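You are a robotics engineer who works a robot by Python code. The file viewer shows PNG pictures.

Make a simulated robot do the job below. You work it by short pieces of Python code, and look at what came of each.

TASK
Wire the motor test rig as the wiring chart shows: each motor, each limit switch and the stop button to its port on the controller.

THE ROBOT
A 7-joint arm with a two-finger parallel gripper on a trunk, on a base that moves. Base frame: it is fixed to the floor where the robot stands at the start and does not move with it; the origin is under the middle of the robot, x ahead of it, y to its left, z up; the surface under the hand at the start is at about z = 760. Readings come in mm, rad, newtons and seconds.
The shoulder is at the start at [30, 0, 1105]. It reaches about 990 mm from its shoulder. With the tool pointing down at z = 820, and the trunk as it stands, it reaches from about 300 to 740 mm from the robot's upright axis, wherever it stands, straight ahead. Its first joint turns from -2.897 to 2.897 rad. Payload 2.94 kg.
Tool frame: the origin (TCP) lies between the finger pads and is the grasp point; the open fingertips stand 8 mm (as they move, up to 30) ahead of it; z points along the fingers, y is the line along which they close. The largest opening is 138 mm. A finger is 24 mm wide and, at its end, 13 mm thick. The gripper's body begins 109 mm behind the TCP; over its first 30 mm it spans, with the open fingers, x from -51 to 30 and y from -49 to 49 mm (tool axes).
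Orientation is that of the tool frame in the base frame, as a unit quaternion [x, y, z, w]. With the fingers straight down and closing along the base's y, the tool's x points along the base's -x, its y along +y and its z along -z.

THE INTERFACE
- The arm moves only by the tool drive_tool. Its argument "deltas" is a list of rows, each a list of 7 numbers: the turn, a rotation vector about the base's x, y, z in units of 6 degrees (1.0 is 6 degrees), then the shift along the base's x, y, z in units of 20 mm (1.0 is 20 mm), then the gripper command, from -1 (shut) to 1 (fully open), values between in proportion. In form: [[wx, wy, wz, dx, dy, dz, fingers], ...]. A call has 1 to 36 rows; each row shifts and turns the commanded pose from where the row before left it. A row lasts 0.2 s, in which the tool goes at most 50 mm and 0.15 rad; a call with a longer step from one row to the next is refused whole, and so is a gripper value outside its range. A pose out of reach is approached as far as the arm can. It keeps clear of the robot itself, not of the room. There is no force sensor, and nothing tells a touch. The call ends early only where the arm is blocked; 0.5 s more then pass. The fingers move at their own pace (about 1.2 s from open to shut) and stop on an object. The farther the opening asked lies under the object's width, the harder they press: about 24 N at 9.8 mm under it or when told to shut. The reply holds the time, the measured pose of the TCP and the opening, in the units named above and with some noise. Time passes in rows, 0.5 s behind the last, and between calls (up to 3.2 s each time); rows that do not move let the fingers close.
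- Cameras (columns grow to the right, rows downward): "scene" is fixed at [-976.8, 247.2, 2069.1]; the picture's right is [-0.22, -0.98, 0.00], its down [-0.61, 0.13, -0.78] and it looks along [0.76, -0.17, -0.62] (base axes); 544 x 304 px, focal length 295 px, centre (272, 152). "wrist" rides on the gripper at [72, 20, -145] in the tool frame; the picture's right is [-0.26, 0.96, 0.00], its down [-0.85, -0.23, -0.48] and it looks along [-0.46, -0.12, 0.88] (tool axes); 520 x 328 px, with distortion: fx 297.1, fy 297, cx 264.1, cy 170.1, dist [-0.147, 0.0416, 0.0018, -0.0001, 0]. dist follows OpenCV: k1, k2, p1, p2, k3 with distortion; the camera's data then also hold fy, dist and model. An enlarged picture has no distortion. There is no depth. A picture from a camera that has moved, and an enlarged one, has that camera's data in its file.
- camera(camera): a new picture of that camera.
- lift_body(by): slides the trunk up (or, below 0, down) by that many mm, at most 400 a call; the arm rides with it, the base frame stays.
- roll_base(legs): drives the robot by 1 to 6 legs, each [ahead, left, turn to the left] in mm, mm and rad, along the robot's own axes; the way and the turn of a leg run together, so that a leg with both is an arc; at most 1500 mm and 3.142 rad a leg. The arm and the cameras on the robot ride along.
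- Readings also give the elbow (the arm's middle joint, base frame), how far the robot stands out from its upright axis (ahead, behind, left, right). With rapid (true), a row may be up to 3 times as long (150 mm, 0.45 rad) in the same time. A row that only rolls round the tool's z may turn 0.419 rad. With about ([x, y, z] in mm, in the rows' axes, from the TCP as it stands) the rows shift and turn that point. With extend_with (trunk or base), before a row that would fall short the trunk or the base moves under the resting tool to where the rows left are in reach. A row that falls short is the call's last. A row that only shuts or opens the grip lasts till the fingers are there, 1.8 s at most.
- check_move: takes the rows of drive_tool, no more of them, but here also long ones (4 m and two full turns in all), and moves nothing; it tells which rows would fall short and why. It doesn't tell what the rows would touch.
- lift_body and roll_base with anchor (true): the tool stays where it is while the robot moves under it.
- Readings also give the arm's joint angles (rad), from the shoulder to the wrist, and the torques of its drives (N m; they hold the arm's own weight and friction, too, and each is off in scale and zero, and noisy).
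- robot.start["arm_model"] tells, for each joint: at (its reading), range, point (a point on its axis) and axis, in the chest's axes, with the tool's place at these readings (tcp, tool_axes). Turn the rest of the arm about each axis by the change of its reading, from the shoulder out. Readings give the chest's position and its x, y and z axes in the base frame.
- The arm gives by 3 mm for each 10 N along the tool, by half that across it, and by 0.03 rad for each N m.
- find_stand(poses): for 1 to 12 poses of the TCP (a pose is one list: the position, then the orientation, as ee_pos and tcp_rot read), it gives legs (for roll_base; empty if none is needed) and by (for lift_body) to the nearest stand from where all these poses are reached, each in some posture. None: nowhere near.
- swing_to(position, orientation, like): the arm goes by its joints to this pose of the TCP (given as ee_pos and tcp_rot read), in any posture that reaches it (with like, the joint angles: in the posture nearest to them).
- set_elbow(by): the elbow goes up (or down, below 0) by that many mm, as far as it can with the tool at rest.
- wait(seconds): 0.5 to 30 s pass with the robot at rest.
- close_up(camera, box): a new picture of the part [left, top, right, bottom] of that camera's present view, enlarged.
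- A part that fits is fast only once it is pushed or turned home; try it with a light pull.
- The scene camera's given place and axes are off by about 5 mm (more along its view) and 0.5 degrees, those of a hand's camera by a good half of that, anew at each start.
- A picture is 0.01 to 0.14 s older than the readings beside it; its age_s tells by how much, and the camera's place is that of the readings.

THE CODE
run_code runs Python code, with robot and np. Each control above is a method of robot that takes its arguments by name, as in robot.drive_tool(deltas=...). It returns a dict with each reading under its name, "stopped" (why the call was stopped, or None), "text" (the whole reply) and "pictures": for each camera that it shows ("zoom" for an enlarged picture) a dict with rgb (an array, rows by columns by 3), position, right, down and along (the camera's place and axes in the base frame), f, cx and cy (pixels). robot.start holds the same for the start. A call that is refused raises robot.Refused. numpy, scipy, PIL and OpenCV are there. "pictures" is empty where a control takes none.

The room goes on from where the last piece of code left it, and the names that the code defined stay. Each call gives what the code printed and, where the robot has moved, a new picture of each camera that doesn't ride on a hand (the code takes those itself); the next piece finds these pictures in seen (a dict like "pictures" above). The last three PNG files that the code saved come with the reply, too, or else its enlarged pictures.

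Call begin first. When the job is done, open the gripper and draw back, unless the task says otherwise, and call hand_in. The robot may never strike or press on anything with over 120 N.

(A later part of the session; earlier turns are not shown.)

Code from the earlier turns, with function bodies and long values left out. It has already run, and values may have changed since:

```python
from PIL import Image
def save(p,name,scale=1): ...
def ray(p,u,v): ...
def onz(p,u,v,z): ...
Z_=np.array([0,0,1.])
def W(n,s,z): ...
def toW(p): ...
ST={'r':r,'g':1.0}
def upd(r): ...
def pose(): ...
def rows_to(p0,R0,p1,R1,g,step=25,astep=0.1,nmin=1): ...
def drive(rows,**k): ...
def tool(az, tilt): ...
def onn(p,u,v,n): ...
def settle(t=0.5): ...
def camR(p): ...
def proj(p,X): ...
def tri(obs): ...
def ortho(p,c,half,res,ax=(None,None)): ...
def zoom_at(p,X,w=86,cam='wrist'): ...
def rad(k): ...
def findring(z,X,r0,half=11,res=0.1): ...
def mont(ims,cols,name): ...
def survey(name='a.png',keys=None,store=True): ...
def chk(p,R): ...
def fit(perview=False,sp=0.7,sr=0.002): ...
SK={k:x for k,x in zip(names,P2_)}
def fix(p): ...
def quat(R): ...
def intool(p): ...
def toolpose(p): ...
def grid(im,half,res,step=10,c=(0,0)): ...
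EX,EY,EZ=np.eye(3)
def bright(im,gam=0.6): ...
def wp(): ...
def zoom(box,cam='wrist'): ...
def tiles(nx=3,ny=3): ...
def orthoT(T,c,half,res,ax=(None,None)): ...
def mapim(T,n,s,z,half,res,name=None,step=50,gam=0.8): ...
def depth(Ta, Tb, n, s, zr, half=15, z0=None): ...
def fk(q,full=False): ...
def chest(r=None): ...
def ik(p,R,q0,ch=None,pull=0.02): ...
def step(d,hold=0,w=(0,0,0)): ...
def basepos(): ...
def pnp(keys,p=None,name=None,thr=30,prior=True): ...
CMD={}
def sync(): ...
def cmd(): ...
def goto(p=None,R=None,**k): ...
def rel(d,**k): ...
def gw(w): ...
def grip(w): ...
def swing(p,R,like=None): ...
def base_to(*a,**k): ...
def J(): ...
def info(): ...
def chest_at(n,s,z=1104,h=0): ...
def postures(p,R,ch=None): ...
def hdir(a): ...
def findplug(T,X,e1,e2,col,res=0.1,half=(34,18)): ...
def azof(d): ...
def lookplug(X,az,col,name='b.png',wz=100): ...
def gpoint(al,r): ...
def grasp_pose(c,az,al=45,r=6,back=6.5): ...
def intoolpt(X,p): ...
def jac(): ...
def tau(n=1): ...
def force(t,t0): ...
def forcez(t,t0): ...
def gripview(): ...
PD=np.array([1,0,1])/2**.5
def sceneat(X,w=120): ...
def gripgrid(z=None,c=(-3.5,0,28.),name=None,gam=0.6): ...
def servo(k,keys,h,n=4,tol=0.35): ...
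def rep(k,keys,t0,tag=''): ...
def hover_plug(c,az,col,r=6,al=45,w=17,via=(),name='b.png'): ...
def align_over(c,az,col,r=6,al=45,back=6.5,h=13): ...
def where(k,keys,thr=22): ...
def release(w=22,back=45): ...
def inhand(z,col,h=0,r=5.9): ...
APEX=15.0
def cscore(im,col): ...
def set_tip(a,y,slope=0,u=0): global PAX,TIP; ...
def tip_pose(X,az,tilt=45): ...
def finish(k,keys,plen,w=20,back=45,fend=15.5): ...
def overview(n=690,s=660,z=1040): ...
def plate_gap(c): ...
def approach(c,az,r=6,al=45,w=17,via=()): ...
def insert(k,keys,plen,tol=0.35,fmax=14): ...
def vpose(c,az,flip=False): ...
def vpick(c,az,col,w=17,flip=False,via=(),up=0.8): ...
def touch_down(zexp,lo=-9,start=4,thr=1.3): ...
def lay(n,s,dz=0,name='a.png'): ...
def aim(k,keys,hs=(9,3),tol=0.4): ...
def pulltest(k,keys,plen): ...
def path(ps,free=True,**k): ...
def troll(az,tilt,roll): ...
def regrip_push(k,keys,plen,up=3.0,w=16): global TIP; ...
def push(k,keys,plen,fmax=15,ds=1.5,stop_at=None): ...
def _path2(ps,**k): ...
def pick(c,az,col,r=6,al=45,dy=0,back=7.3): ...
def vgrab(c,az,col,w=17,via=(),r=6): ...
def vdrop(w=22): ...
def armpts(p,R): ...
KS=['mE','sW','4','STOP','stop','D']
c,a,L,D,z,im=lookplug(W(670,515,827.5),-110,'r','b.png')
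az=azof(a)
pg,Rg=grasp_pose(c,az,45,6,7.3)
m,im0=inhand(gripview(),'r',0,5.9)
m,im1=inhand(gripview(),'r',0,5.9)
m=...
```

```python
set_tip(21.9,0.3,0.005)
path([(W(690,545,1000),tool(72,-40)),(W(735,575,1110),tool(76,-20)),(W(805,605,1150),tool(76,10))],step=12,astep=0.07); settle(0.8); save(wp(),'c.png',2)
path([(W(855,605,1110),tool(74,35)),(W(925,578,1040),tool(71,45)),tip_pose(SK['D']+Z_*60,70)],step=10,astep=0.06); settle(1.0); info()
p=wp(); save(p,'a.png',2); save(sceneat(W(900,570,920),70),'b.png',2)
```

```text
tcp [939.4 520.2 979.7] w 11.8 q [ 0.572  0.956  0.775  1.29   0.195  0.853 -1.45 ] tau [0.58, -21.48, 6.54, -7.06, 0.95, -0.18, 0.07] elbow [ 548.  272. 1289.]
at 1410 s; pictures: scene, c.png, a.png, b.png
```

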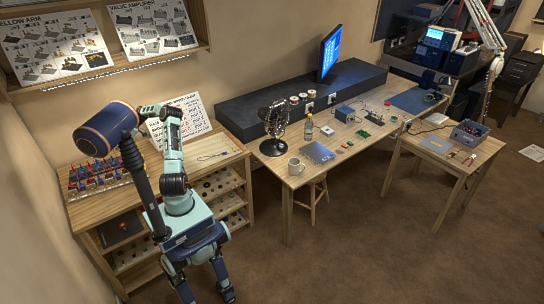

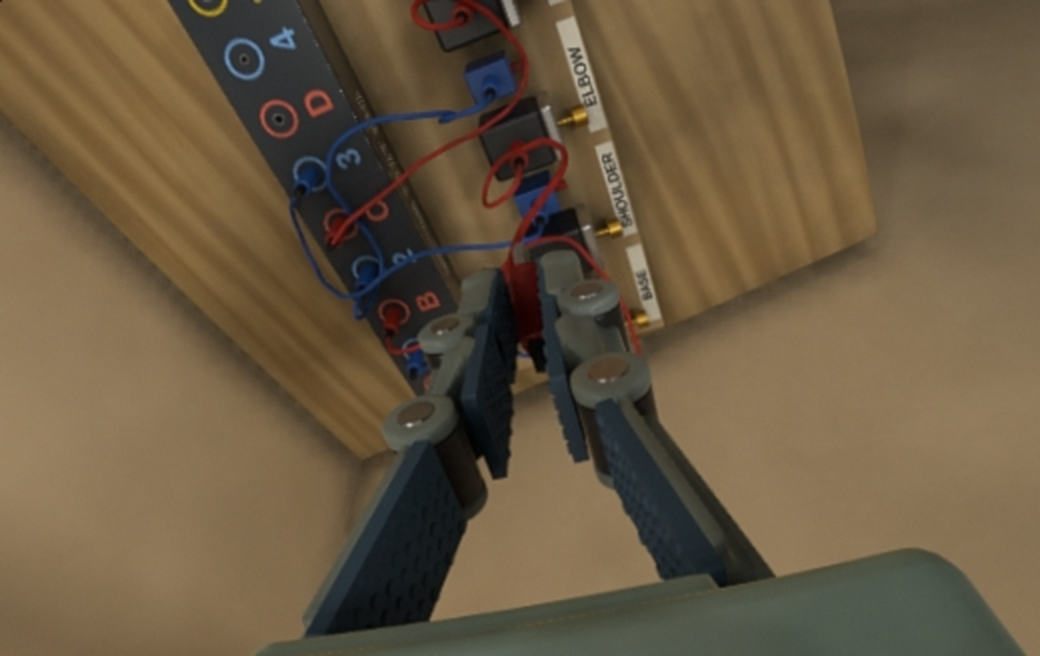

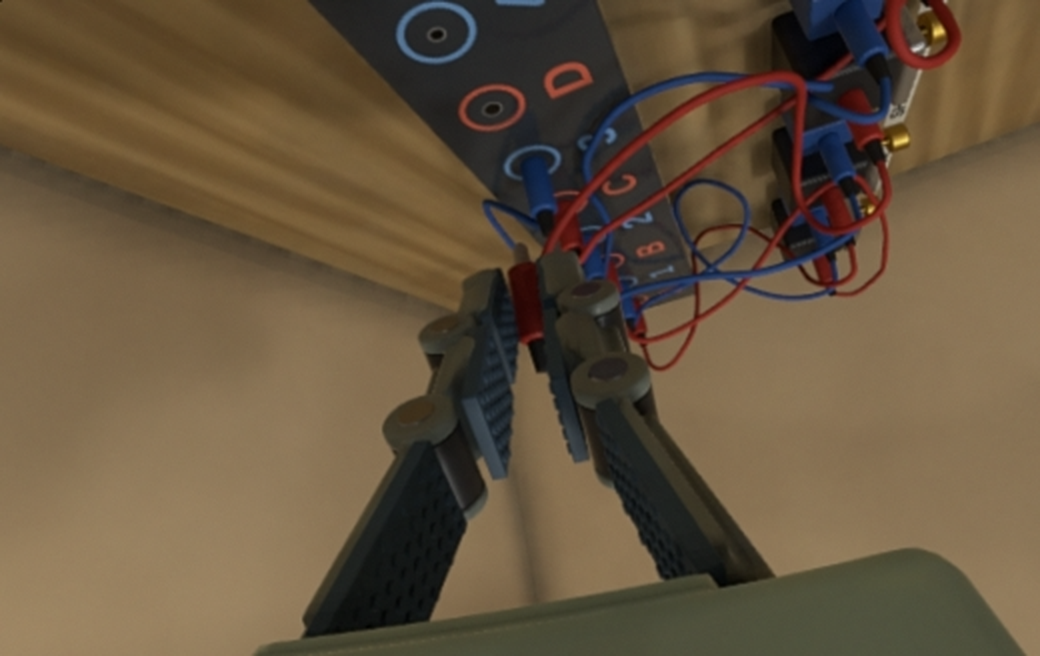

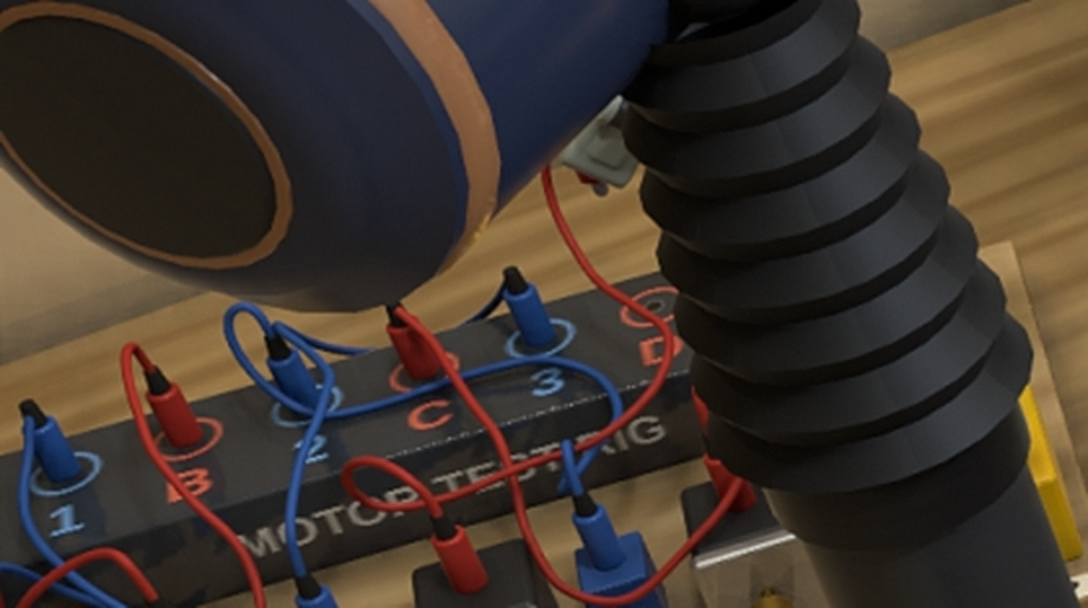

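```python
goto(*tip_pose(SK['D']+Z_*25,70),step=7); settle(1.0); info()
p=wp(); save(p,'a.png',2); save(sceneat(W(930,550,920),50),'b.png',2); print(pnp(['D','4','STOP','sW','stop'],thr=22)[2]); gripgrid(name='c.png')
```

```text
tcp [938.5 520.4 944.7] w 11.8 q [ 0.572  1.007  0.768  1.309  0.187  0.801 -1.487] tau [0.46, -21.38, 6.71, -6.66, 0.9, -0.14, 0.03] elbow [ 556.  270. 1274.]
{'D': 0.0, '4': 0.0}
at 1413 s; pictures: scene, a.png, b.png, c.png
```

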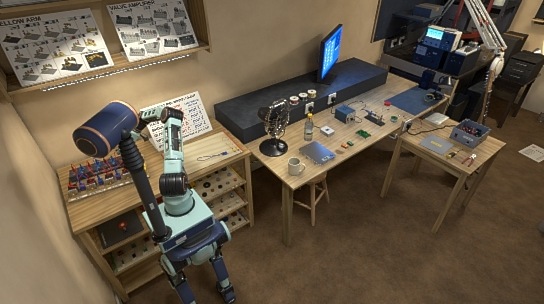

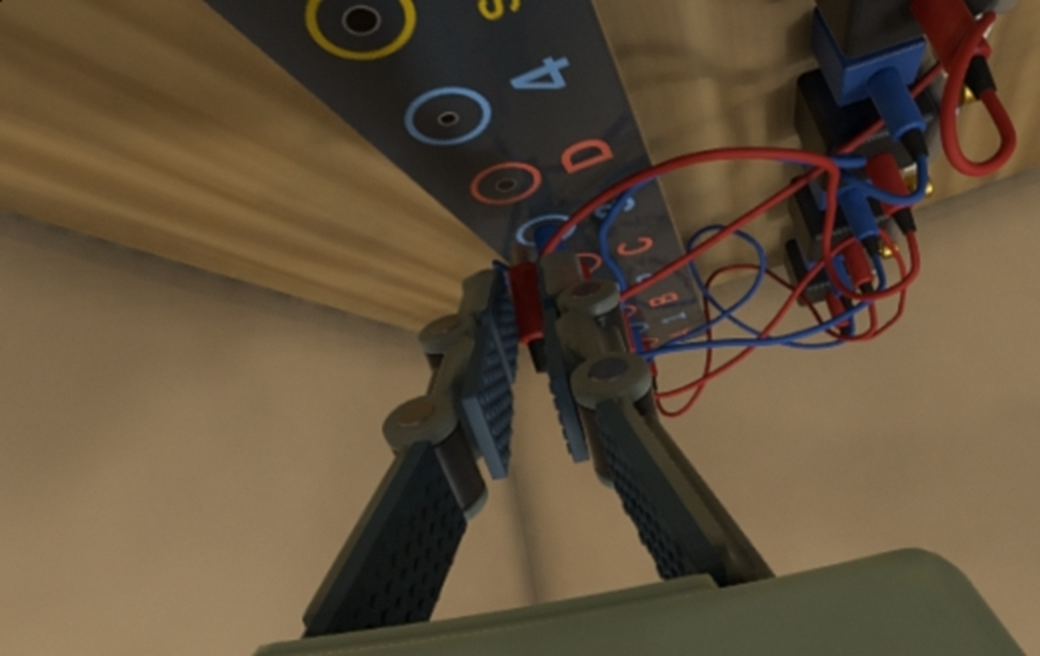

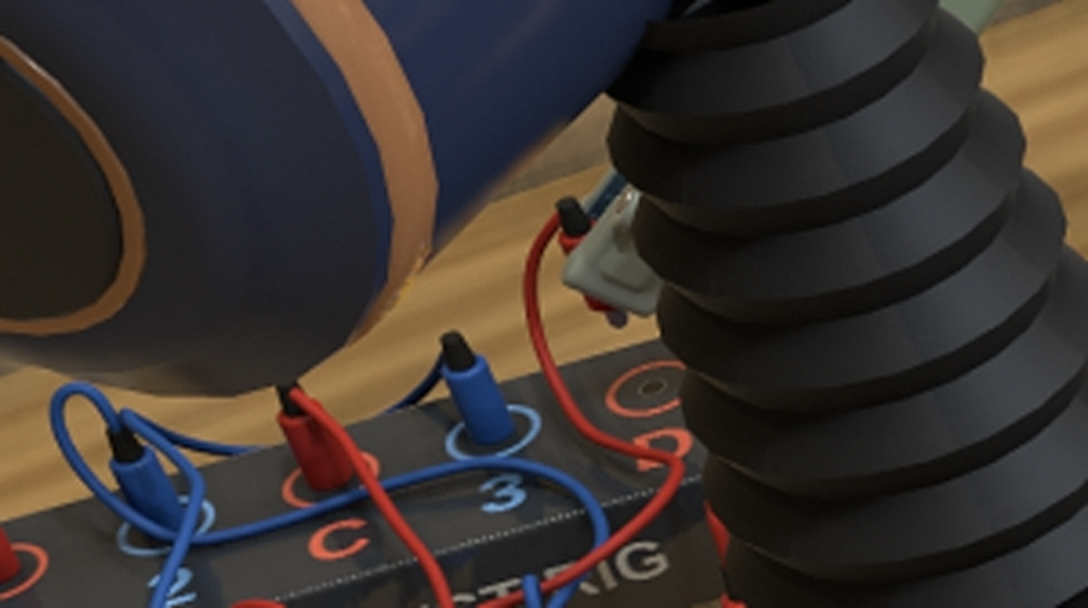

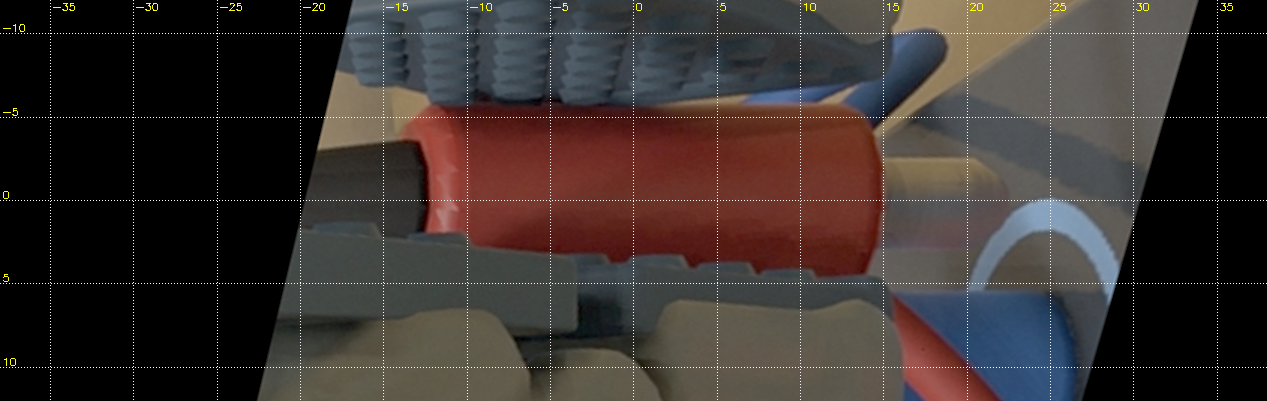

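```python
KS=['D','4','STOP']
ok=insert('D',KS,9.4); save(sceneat(W(930,550,920),50),'c.png',2)
```

```text
start [-0.27  0.52 24.28] {'D': 0.0, '4': 0.0}
  h 9 [ 1.   -0.09  9.86] 3 True 0.07
  h 3 [-0.57  0.29  2.78] 2 False 0.01
  h 3 [-0.37  0.39  3.24] 2 False 0.01
  h 3 [ 0.24 -0.38  3.77] 3 True 0.05
  h 3 [-0.07 -0.03  3.95] 3 True 0.02
(0.0 0.2 3.0|-0N 2) (-0.1 -0.2 2.2|0N 2) (0.1 0.1 1.0|0N 2) (0.2 0.1 0.4|1N 2) (-0.1 -0.2 -0.8|2N 2) (-0.1 -0.2 -1.8|3N 2) (-0.2 -0.3 -2.1|4N 2) (-0.2 -0.2 -2.7|5N 2) (-0.1 -0.3 -3.6|6N 2) (-0.0 -0.2 -4.2|8N 2) (-0.1 -0.2 -4.8|9N 2) (-0.2 -0.3 -5.0|9N 2) (-0.1 -0.1 -7.5|8N 2) (-0.0 -0.0 -9.1|9N 2) (-0.1 -0.1 -9.5|10N 2) (-0.1 -0.2 -9.5|12N 2)
True
at 1424 s; pictures: scene, a.png, b.png, c.png
```

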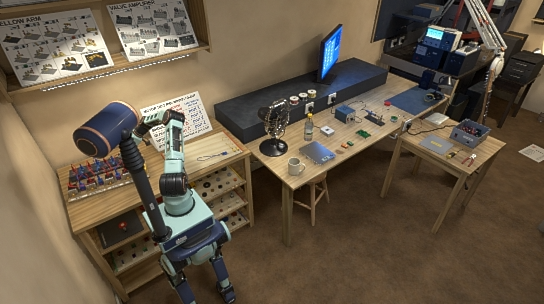

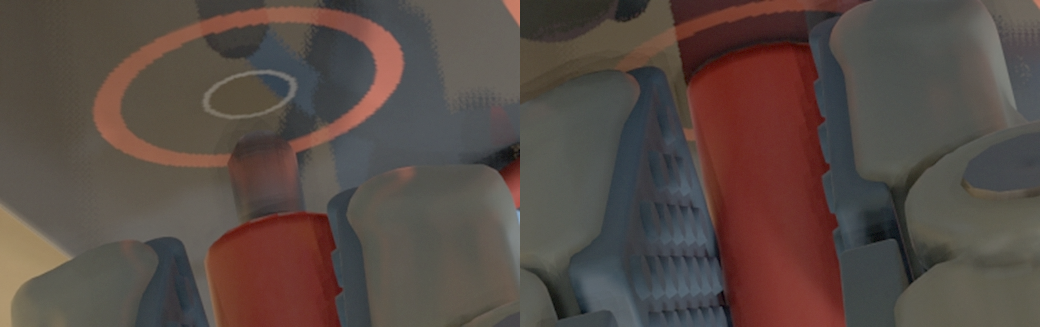

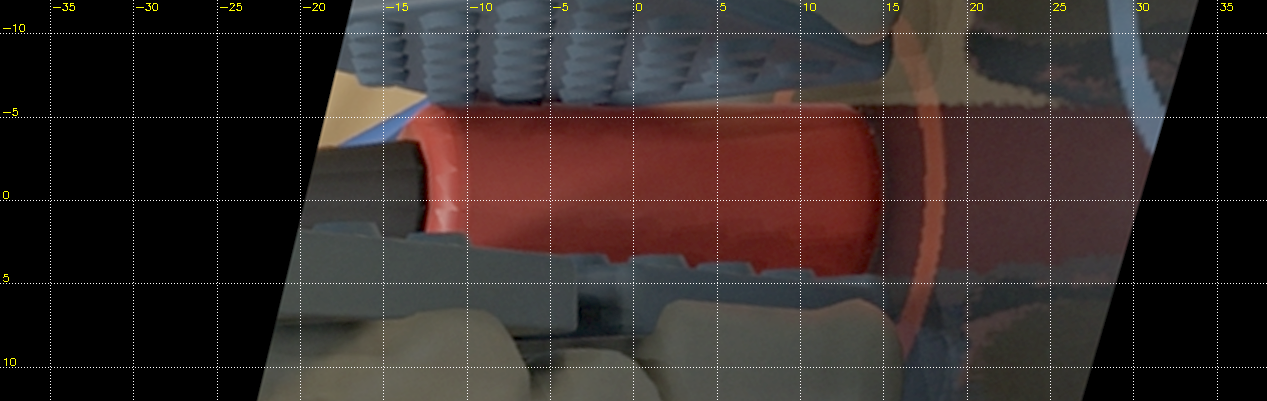

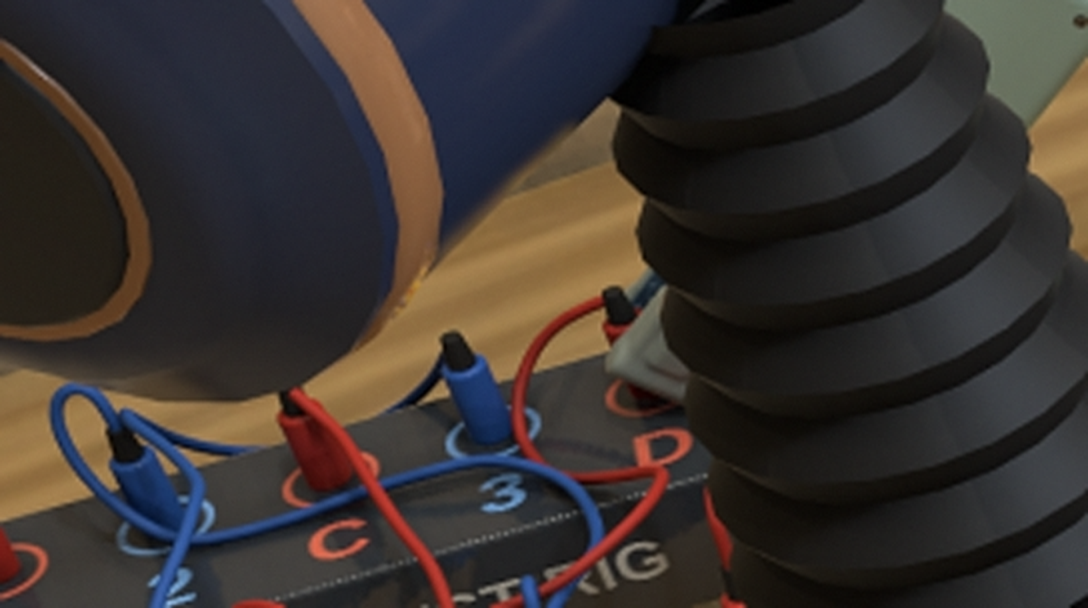

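```python
im=finish('D',KS,9.4,w=18,fend=14.5); Image.fromarray(im).save('a.png'); info()
path([(W(912,500,1010),tool(68,40)),(W(850,540,1070),tool(50,25)),(W(760,550,1070),tool(20,5))],step=15,astep=0.08)
goto(W(730,530,1050),tool(0,-5),g=gw(138)); settle(); T=tiles(2,2); mapim(T,870,570,880,(230,160),0.4,'c.png'); info()
```

```text
cmd -17.7 [-0.01 -0.07 -9.69] F [-1.6 -0.5 14.7] Fz 13.7
 cmd -18.9 [-0.06 -0.21 -9.53] F [-2.2 -1.2 16.8] Fz 15.2
 pull -3.3 N: depth -9.53 -> -9.66
 rest 3.2
tcp [927.  490.5 941.3] w 17.9 q [ 0.644  1.002  0.78   1.351  0.187  0.81  -1.529] tau [0.72, -20.78, 6.86, -6.73, 0.89, -0.07, 0.04] elbow [ 543.  249. 1272.]
tcp [ 729.4  527.6 1049.6] w 137.7 q [ 0.03   0.367  0.311  1.621 -0.093  1.257  0.319] tau [0.7, -15.43, 1.53, -8.59, 0.06, 0.12, 0.0] elbow [ 434.  424. 1425.]
at 1437 s; pictures: scene, a.png, c.png
```

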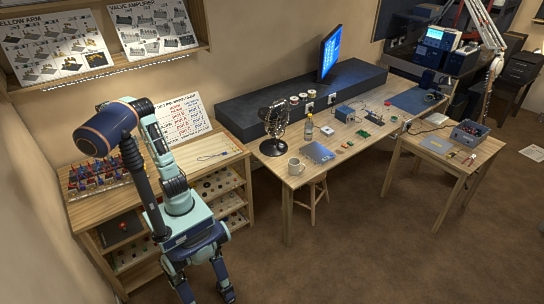

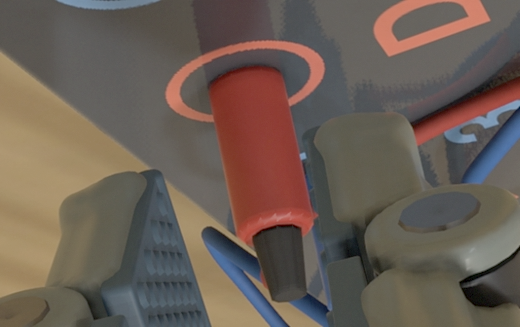

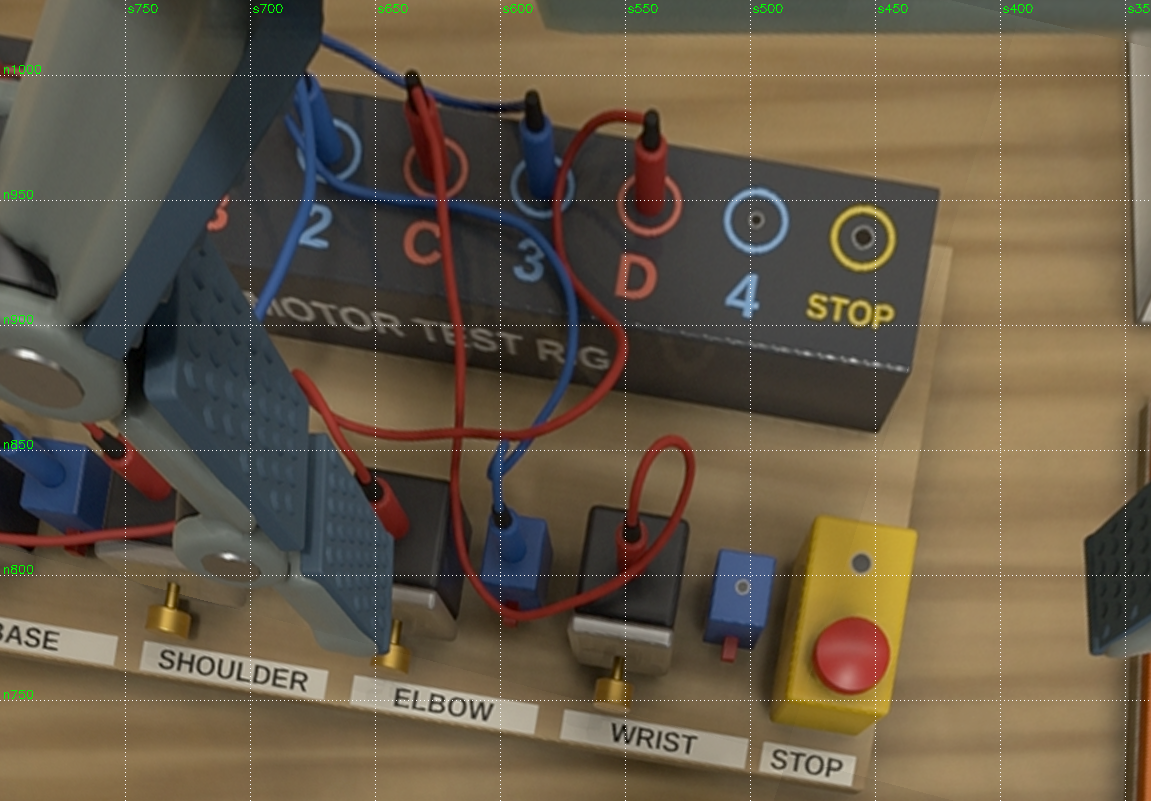

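```python
pA=wp(); zA=zoom_at(pA,W(775,470,885),110)
goto(W(800,430,1030),tool(0,-5)); settle(); pB=wp(); zB=zoom_at(pB,W(775,470,885),110)
goto(W(740,470,1010),tool(-9,25)); settle(); pC=wp(); zC=zoom_at(pC,W(775,470,885),110)
e1=hdir(-99); e2=-hdir(-9)
ims=[grid(bright(ortho(z,W(780,475,897),(50,45),0.2,(e1,e2))),(50,45),0.2,10) for z in (zA,zB,zC)]
mont(ims,3,'a.png'); save(zC,'b.png',2)
grip(12); z=zoom([150,100,370,240]); z2=intool(z)
im=bright(ortho(z2,np.array([12.,0,-10]),(60,50),0.12,(EY,np.array([0,0,-1.]))),0.5); Image.fromarray(grid(im,(60,50),0.12,10)).save('c.png')
```

```text
at 1442 s; pictures: scene, a.png, b.png, c.png
```

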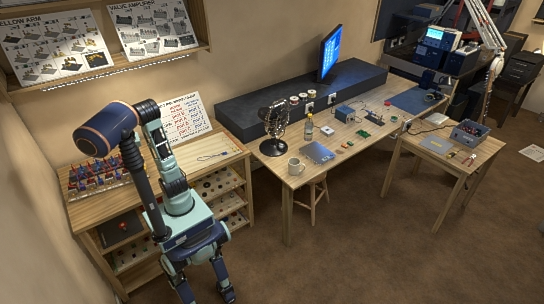

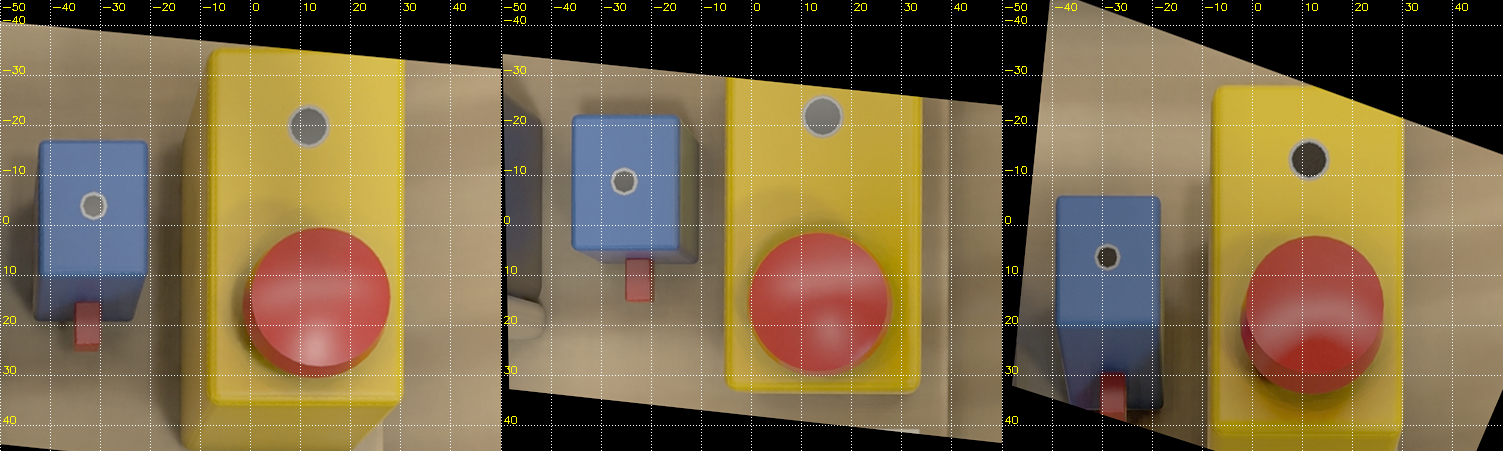

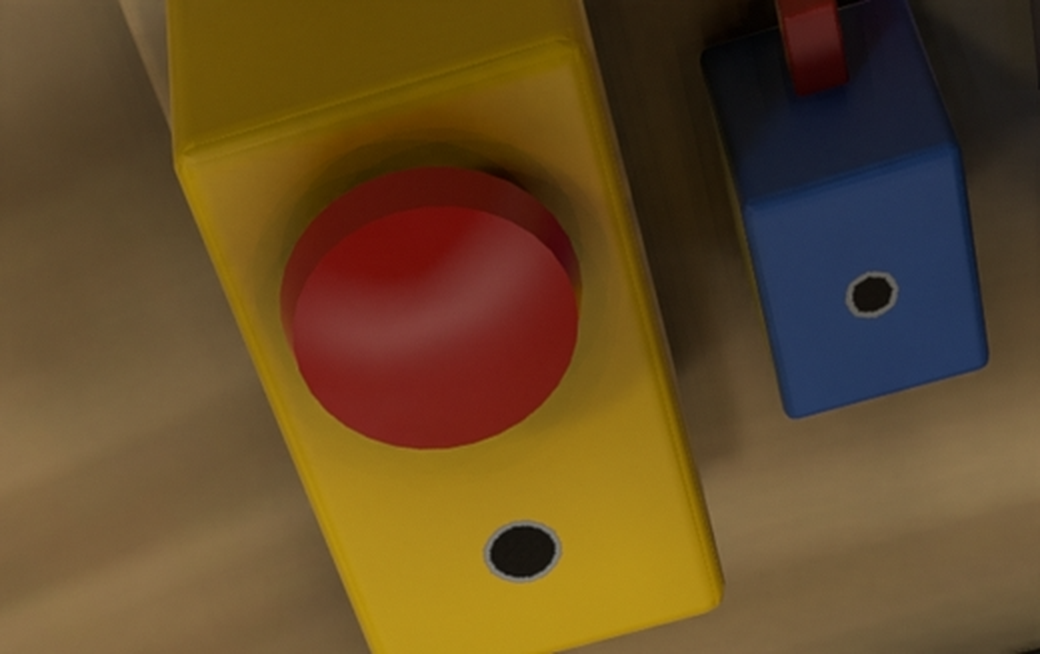

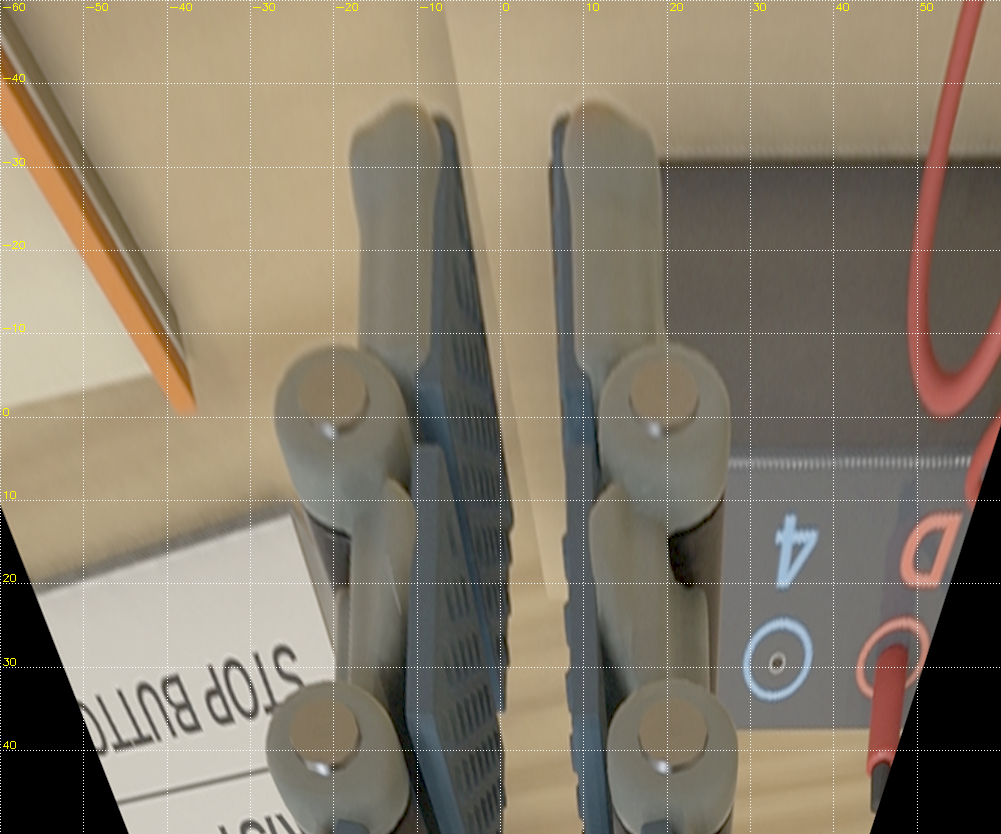

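```python
goto(W(660,470,1080),tool(0,-5)); base_to(245,170); info()
goto(W(690,45,990),tool(0,-5),g=gw(138)); settle(); T=tiles(3,3); mapim(T,670,40,832,(130,75),0.2,'c.png',step=25); info()
```

```text
base [244.896 166.244   0.021]
tcp [ 664.1  224.5 1081.2] w 11.5 q [ 0.091  0.122  0.222  1.845 -0.01   1.264  0.152] tau [0.65, -11.77, 0.58, -8.38, 0.03, 0.15, 0.02] elbow [ 357.  170. 1456.]
tcp [689.8  45.6 989. ] w 138.0 q [ 0.339  0.321  0.054  1.859 -0.045  1.047 -0.244] tau [0.62, -15.24, 0.71, -7.34, -0.04, 0.1, 0.04] elbow [ 420.  127. 1430.]
at 1450 s; pictures: scene, c.png
```

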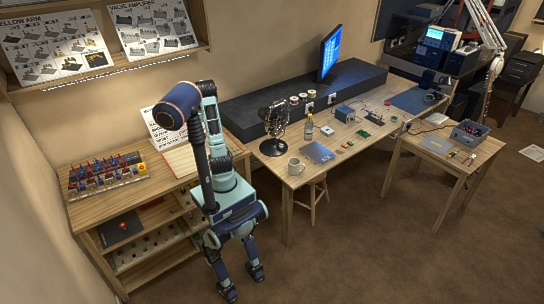

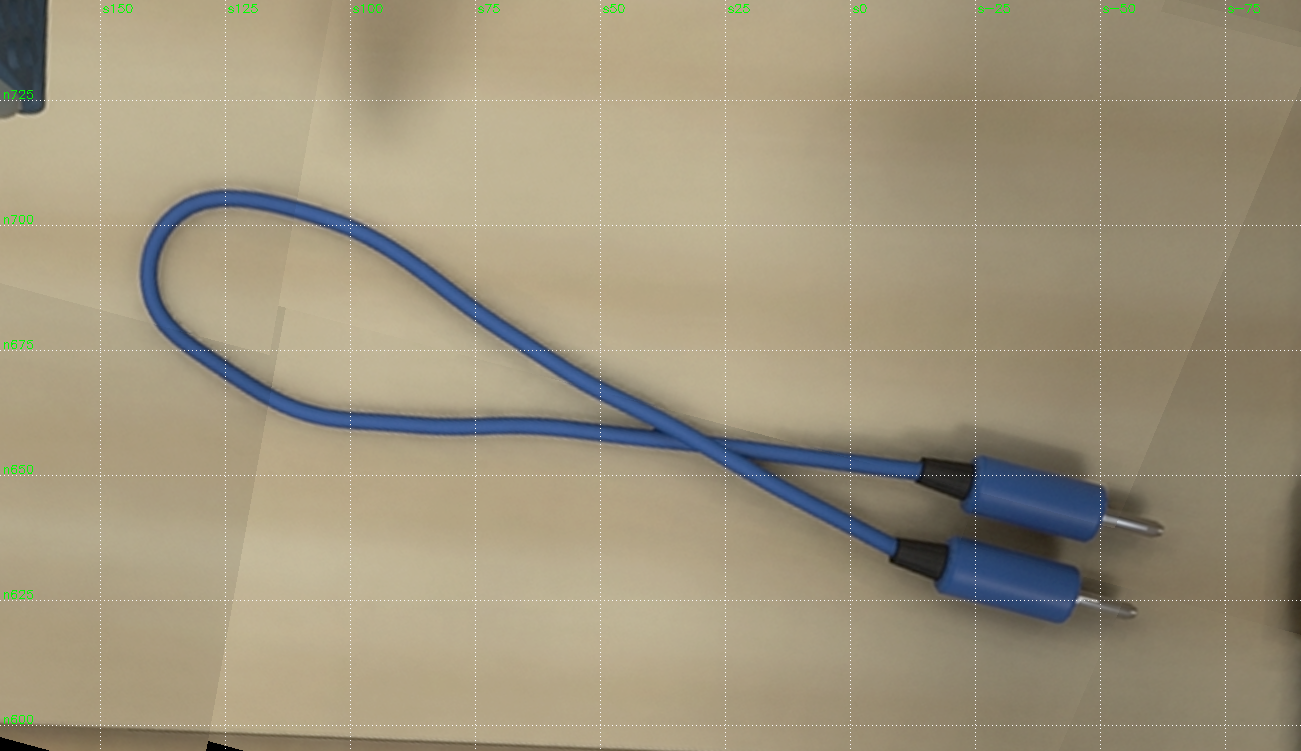

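```python
cb=W(687.5,81,831.2); pg,Rg=vpose(cb,57-180); pg=pg+Z_*4.3
path([(pg+Z_*70,Rg)],g=gw(11),step=15,astep=0.08); goto(pg+Z_*12,step=8); settle()
z=zoom([190,90,340,185]); save(z,'a.png',2); info()
im=bright(ortho(z,cb,(30,20),0.08,(hdir(-123),np.cross(hdir(-123),Z_)))); Image.fromarray(grid(im,(30,20),0.08,5)).save('b.png'); print(intoolpt(cb,z))
```

```text
tcp [687.5  83.1 869.3] w 11.0 q [ 0.401  0.469  0.209  2.068 -0.171  0.625 -1.051] tau [0.71, -15.09, 1.26, -5.83, -0.01, -0.05, 0.03] elbow [ 460.  101. 1406.]
[ 0.902  -1.4546 39.5353]
at 1456 s; pictures: scene, a.png, b.png
```

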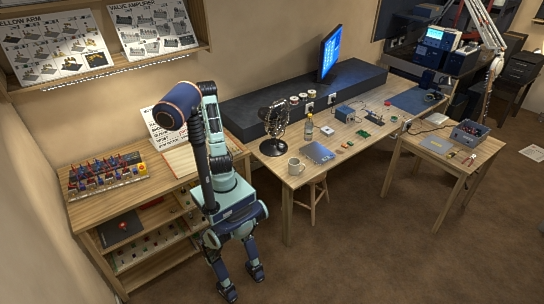

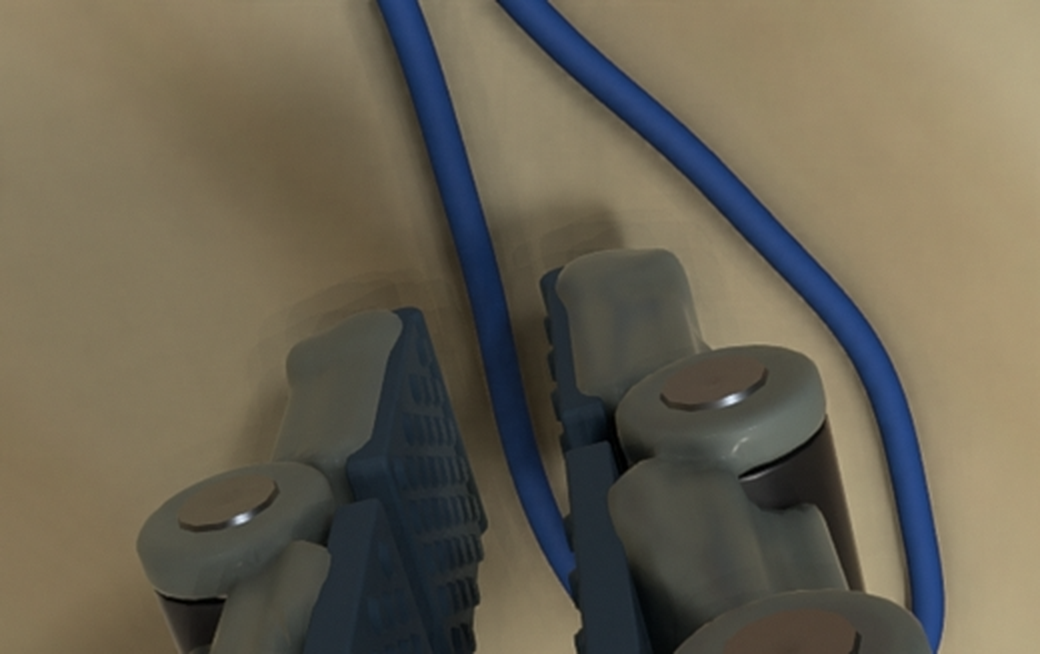

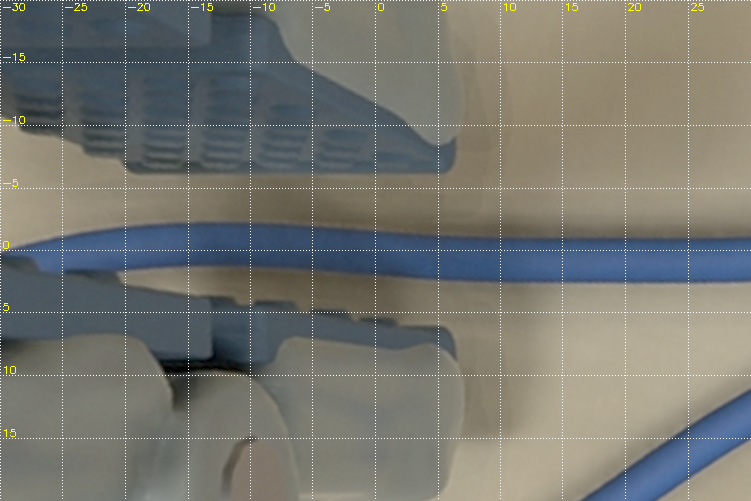

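```python
rel(Rg[:,1]*-1.2); h=touch_down(pg[2],start=4,lo=-6,thr=1.2); rel([0,0,0.8]); w=grip(0); ST['vz']=CMD['p'][2]; print(w, forcez(tau(1),tau(1)))
rel([0,0,25],step=5); settle(); z=zoom([150,60,380,205]); save(z,'a.png',2); info()
```

```text
touch at -4.0 [0.3, 0.9, 1.1, 0.4, -0.2, 0.6, -0.5, 0.5, 0.5, 3.9]
2.1 -0.0
tcp [690.1  81.2 880.9] w 2.1 q [ 0.412  0.449  0.22   2.058 -0.161  0.654 -1.065] tau [0.67, -14.85, 1.25, -6.32, -0.01, -0.01, 0.08] elbow [ 452.  105. 1409.]
at 1467 s; pictures: scene, a.png
```

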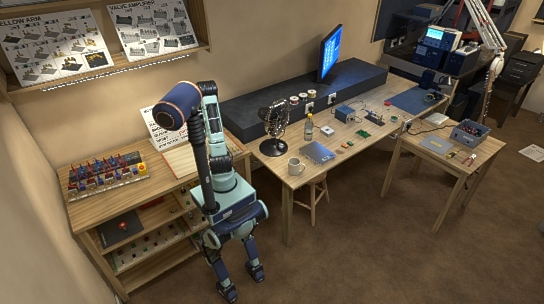

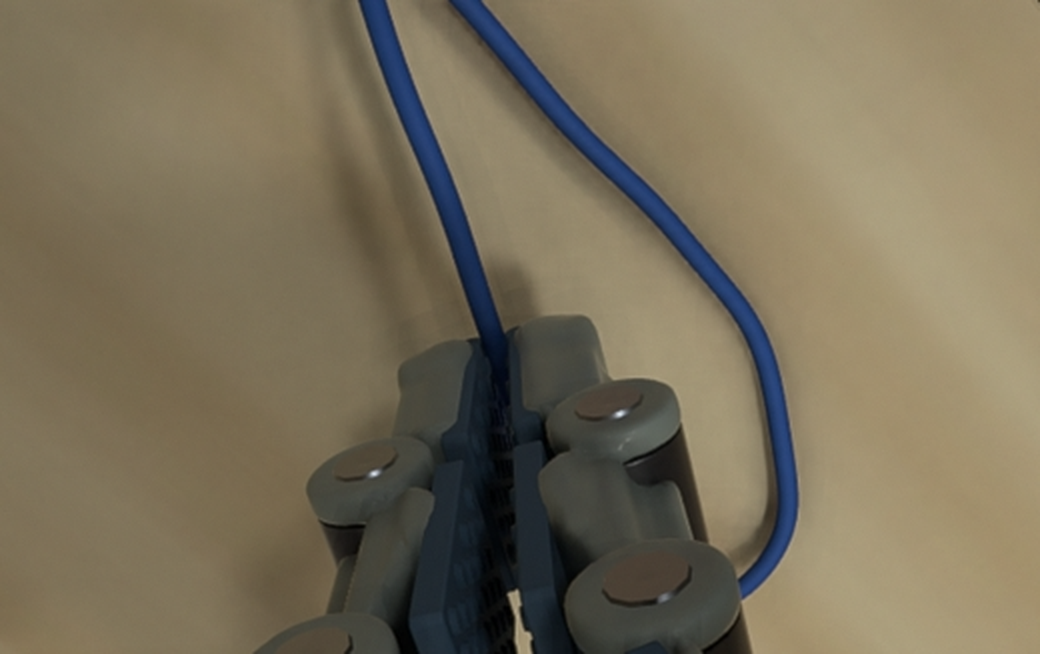

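```python
z0=ST['vz']
path([(W(690,85,z0+60),None),(W(695,90,z0+105),None),(W(730,100,z0+115),None)],step=6); settle(0.5); save(wp(),'a.png',2)
path([(W(775,105,z0+100),None),(W(800,120,z0+60),None)],step=6); settle(0.5); save(wp(),'b.png',2); info()
```

```text
tcp [798.8 120.3 916.5] w 2.1 q [ 0.283  0.607  0.236  1.649 -0.173  0.909 -0.956] tau [0.43, -18.84, 1.96, -7.56, -0.01, -0.01, 0.0] elbow [ 503.  117. 1379.]
at 1476 s; pictures: scene, a.png, b.png
```

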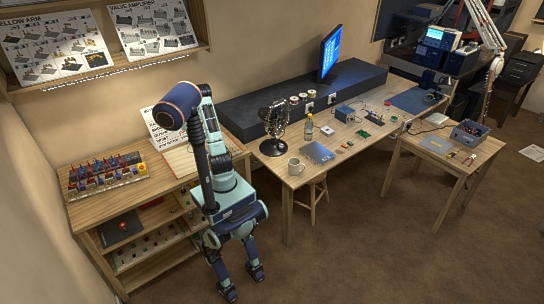

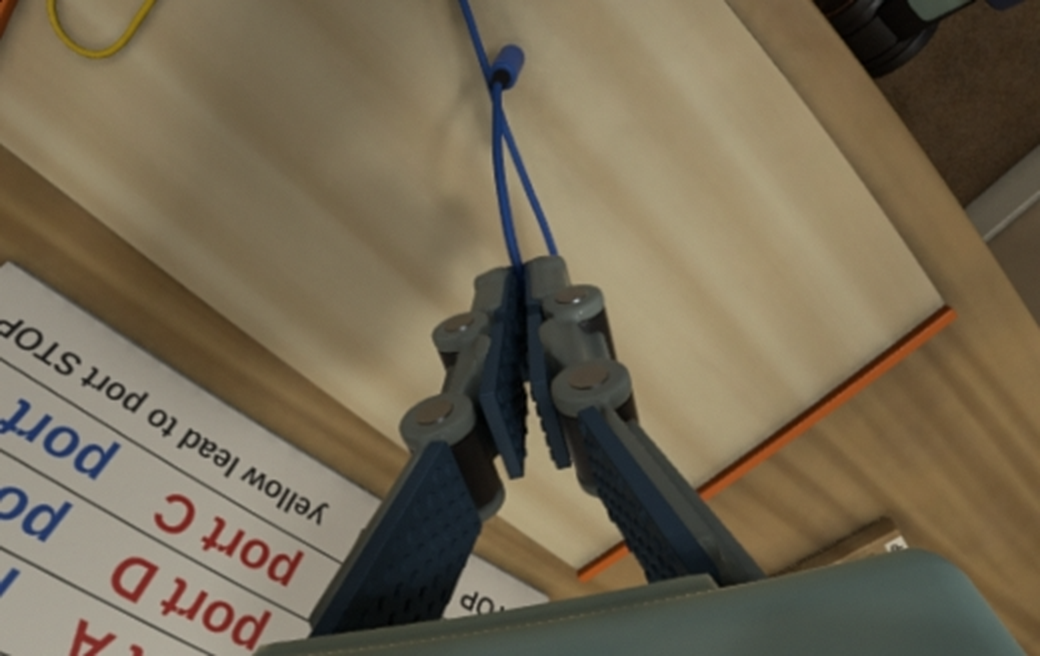

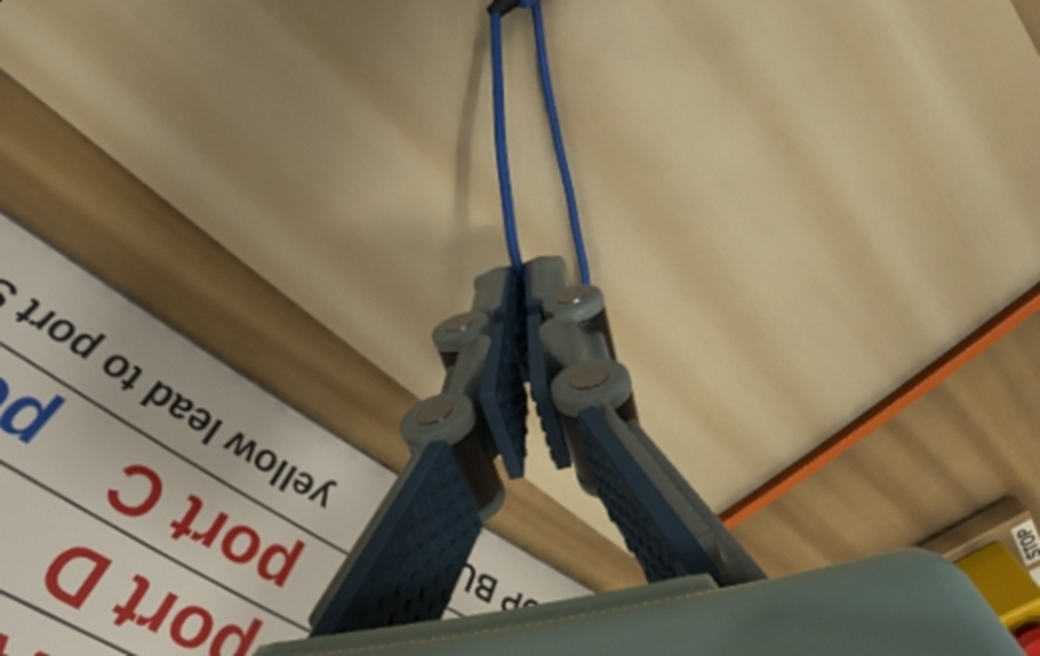

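```python
path([(W(805,120,z0+20),None),(W(805,120,z0+4),None)],step=6); grip(16); settle(); rel([0,0,40],step=8)
goto(W(700,50,1020),tool(10,-5),g=gw(138)); settle(); T=tiles(2,2); mapim(T,730,50,833,(190,150),0.33,'c.png'); info()
```

```text
tcp [ 699.    50.6 1020.1] w 138.1 q [ 0.302  0.304  0.04   1.787 -0.058  1.136 -0.393] tau [0.95, -14.97, 0.54, -8.01, -0.06, 0.08, 0.05] elbow [ 413.  128. 1436.]
at 1484 s; pictures: scene, c.png
```

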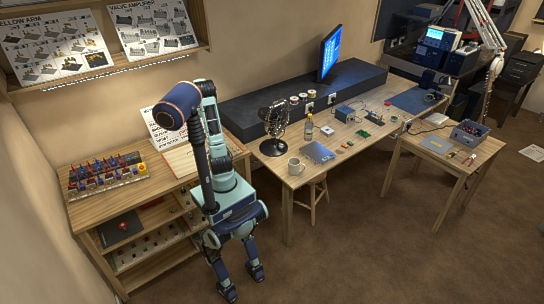

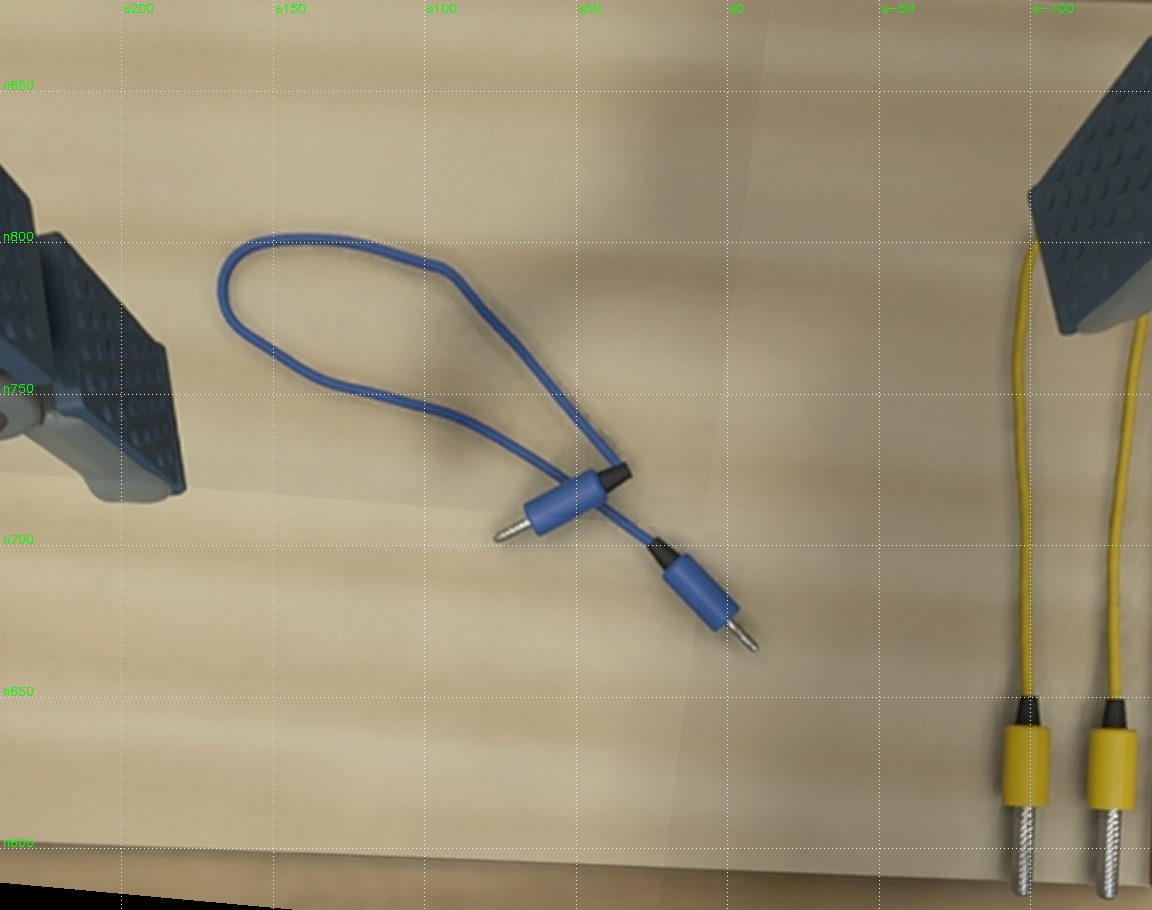

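```python
c,a,L,D,z,im=lookplug(W(685,8,835.5),-138,'b','b.png'); az=azof(a)
assert 25<L<30 and 10.5<D<13
pg,Rg=grasp_pose(c,az,45,6); armpts(pg,Rg)
approach(c,az,6,45,17,via=[(W(695,30,1000),tool(35,-25))]); settle(); info()
APEX=15.4
m=pick(c,az,'b'); info()
```

```text
plug [684.5   9.4 835.5] az -136.0 L 26.7 D 11.42
q [ 0.09  0.91  0.06  1.52 -0.58  1.38 -0.46] err 0.0 [[582.0, 150.0, 1294.0], [681.0, 151.0, 1231.0], [836.0, 156.0, 1051.0], [801.0, 121.0, 1001.0]]
tcp [700.8  26.2 929.5] w 17.0 q [ 0.049  0.787  0.023  1.522 -0.541  1.471 -0.546] tau [0.62, -20.44, 0.12, -6.24, -0.63, 1.08, 0.05] elbow [ 559.  160. 1332.]
 over {'apex': np.float64(18.46), 'rear': np.float64(-9.32), 'y': np.float64(0.01), 'slope': np.float64(-0.001)}
 touch at -2.3 [-0.4, 0.4, 0.2, 0.3, -0.4, -0.3, 0.0, 0.6, 3.0]
 down {'apex': np.float64(13.66), 'rear': np.float64(-13.64), 'y': np.float64(0.71), 'slope': np.float64(0.033)}
 touch at -1.8 [0.2, 3.8]
 down {'apex': np.float64(15.16), 'rear': np.float64(-12.26), 'y': np.float64(0.44), 'slope': np.float64(0.03)}
 held 12.0 {'apex': np.float64(15.64), 'rear': np.float64(-11.54), 'y': np.float64(0.57), 'slope': np.float64(0.045)}
tcp [699.3  21.3 882.1] w 12.0 q [ 0.061  0.874  0.03   1.524 -0.56   1.4   -0.499] tau [0.67, -20.54, -0.11, -5.81, -0.62, 1.19, 0.06] elbow [ 574.  157. 1308.]
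at 1503 s; pictures: scene, b.png, a.png
```

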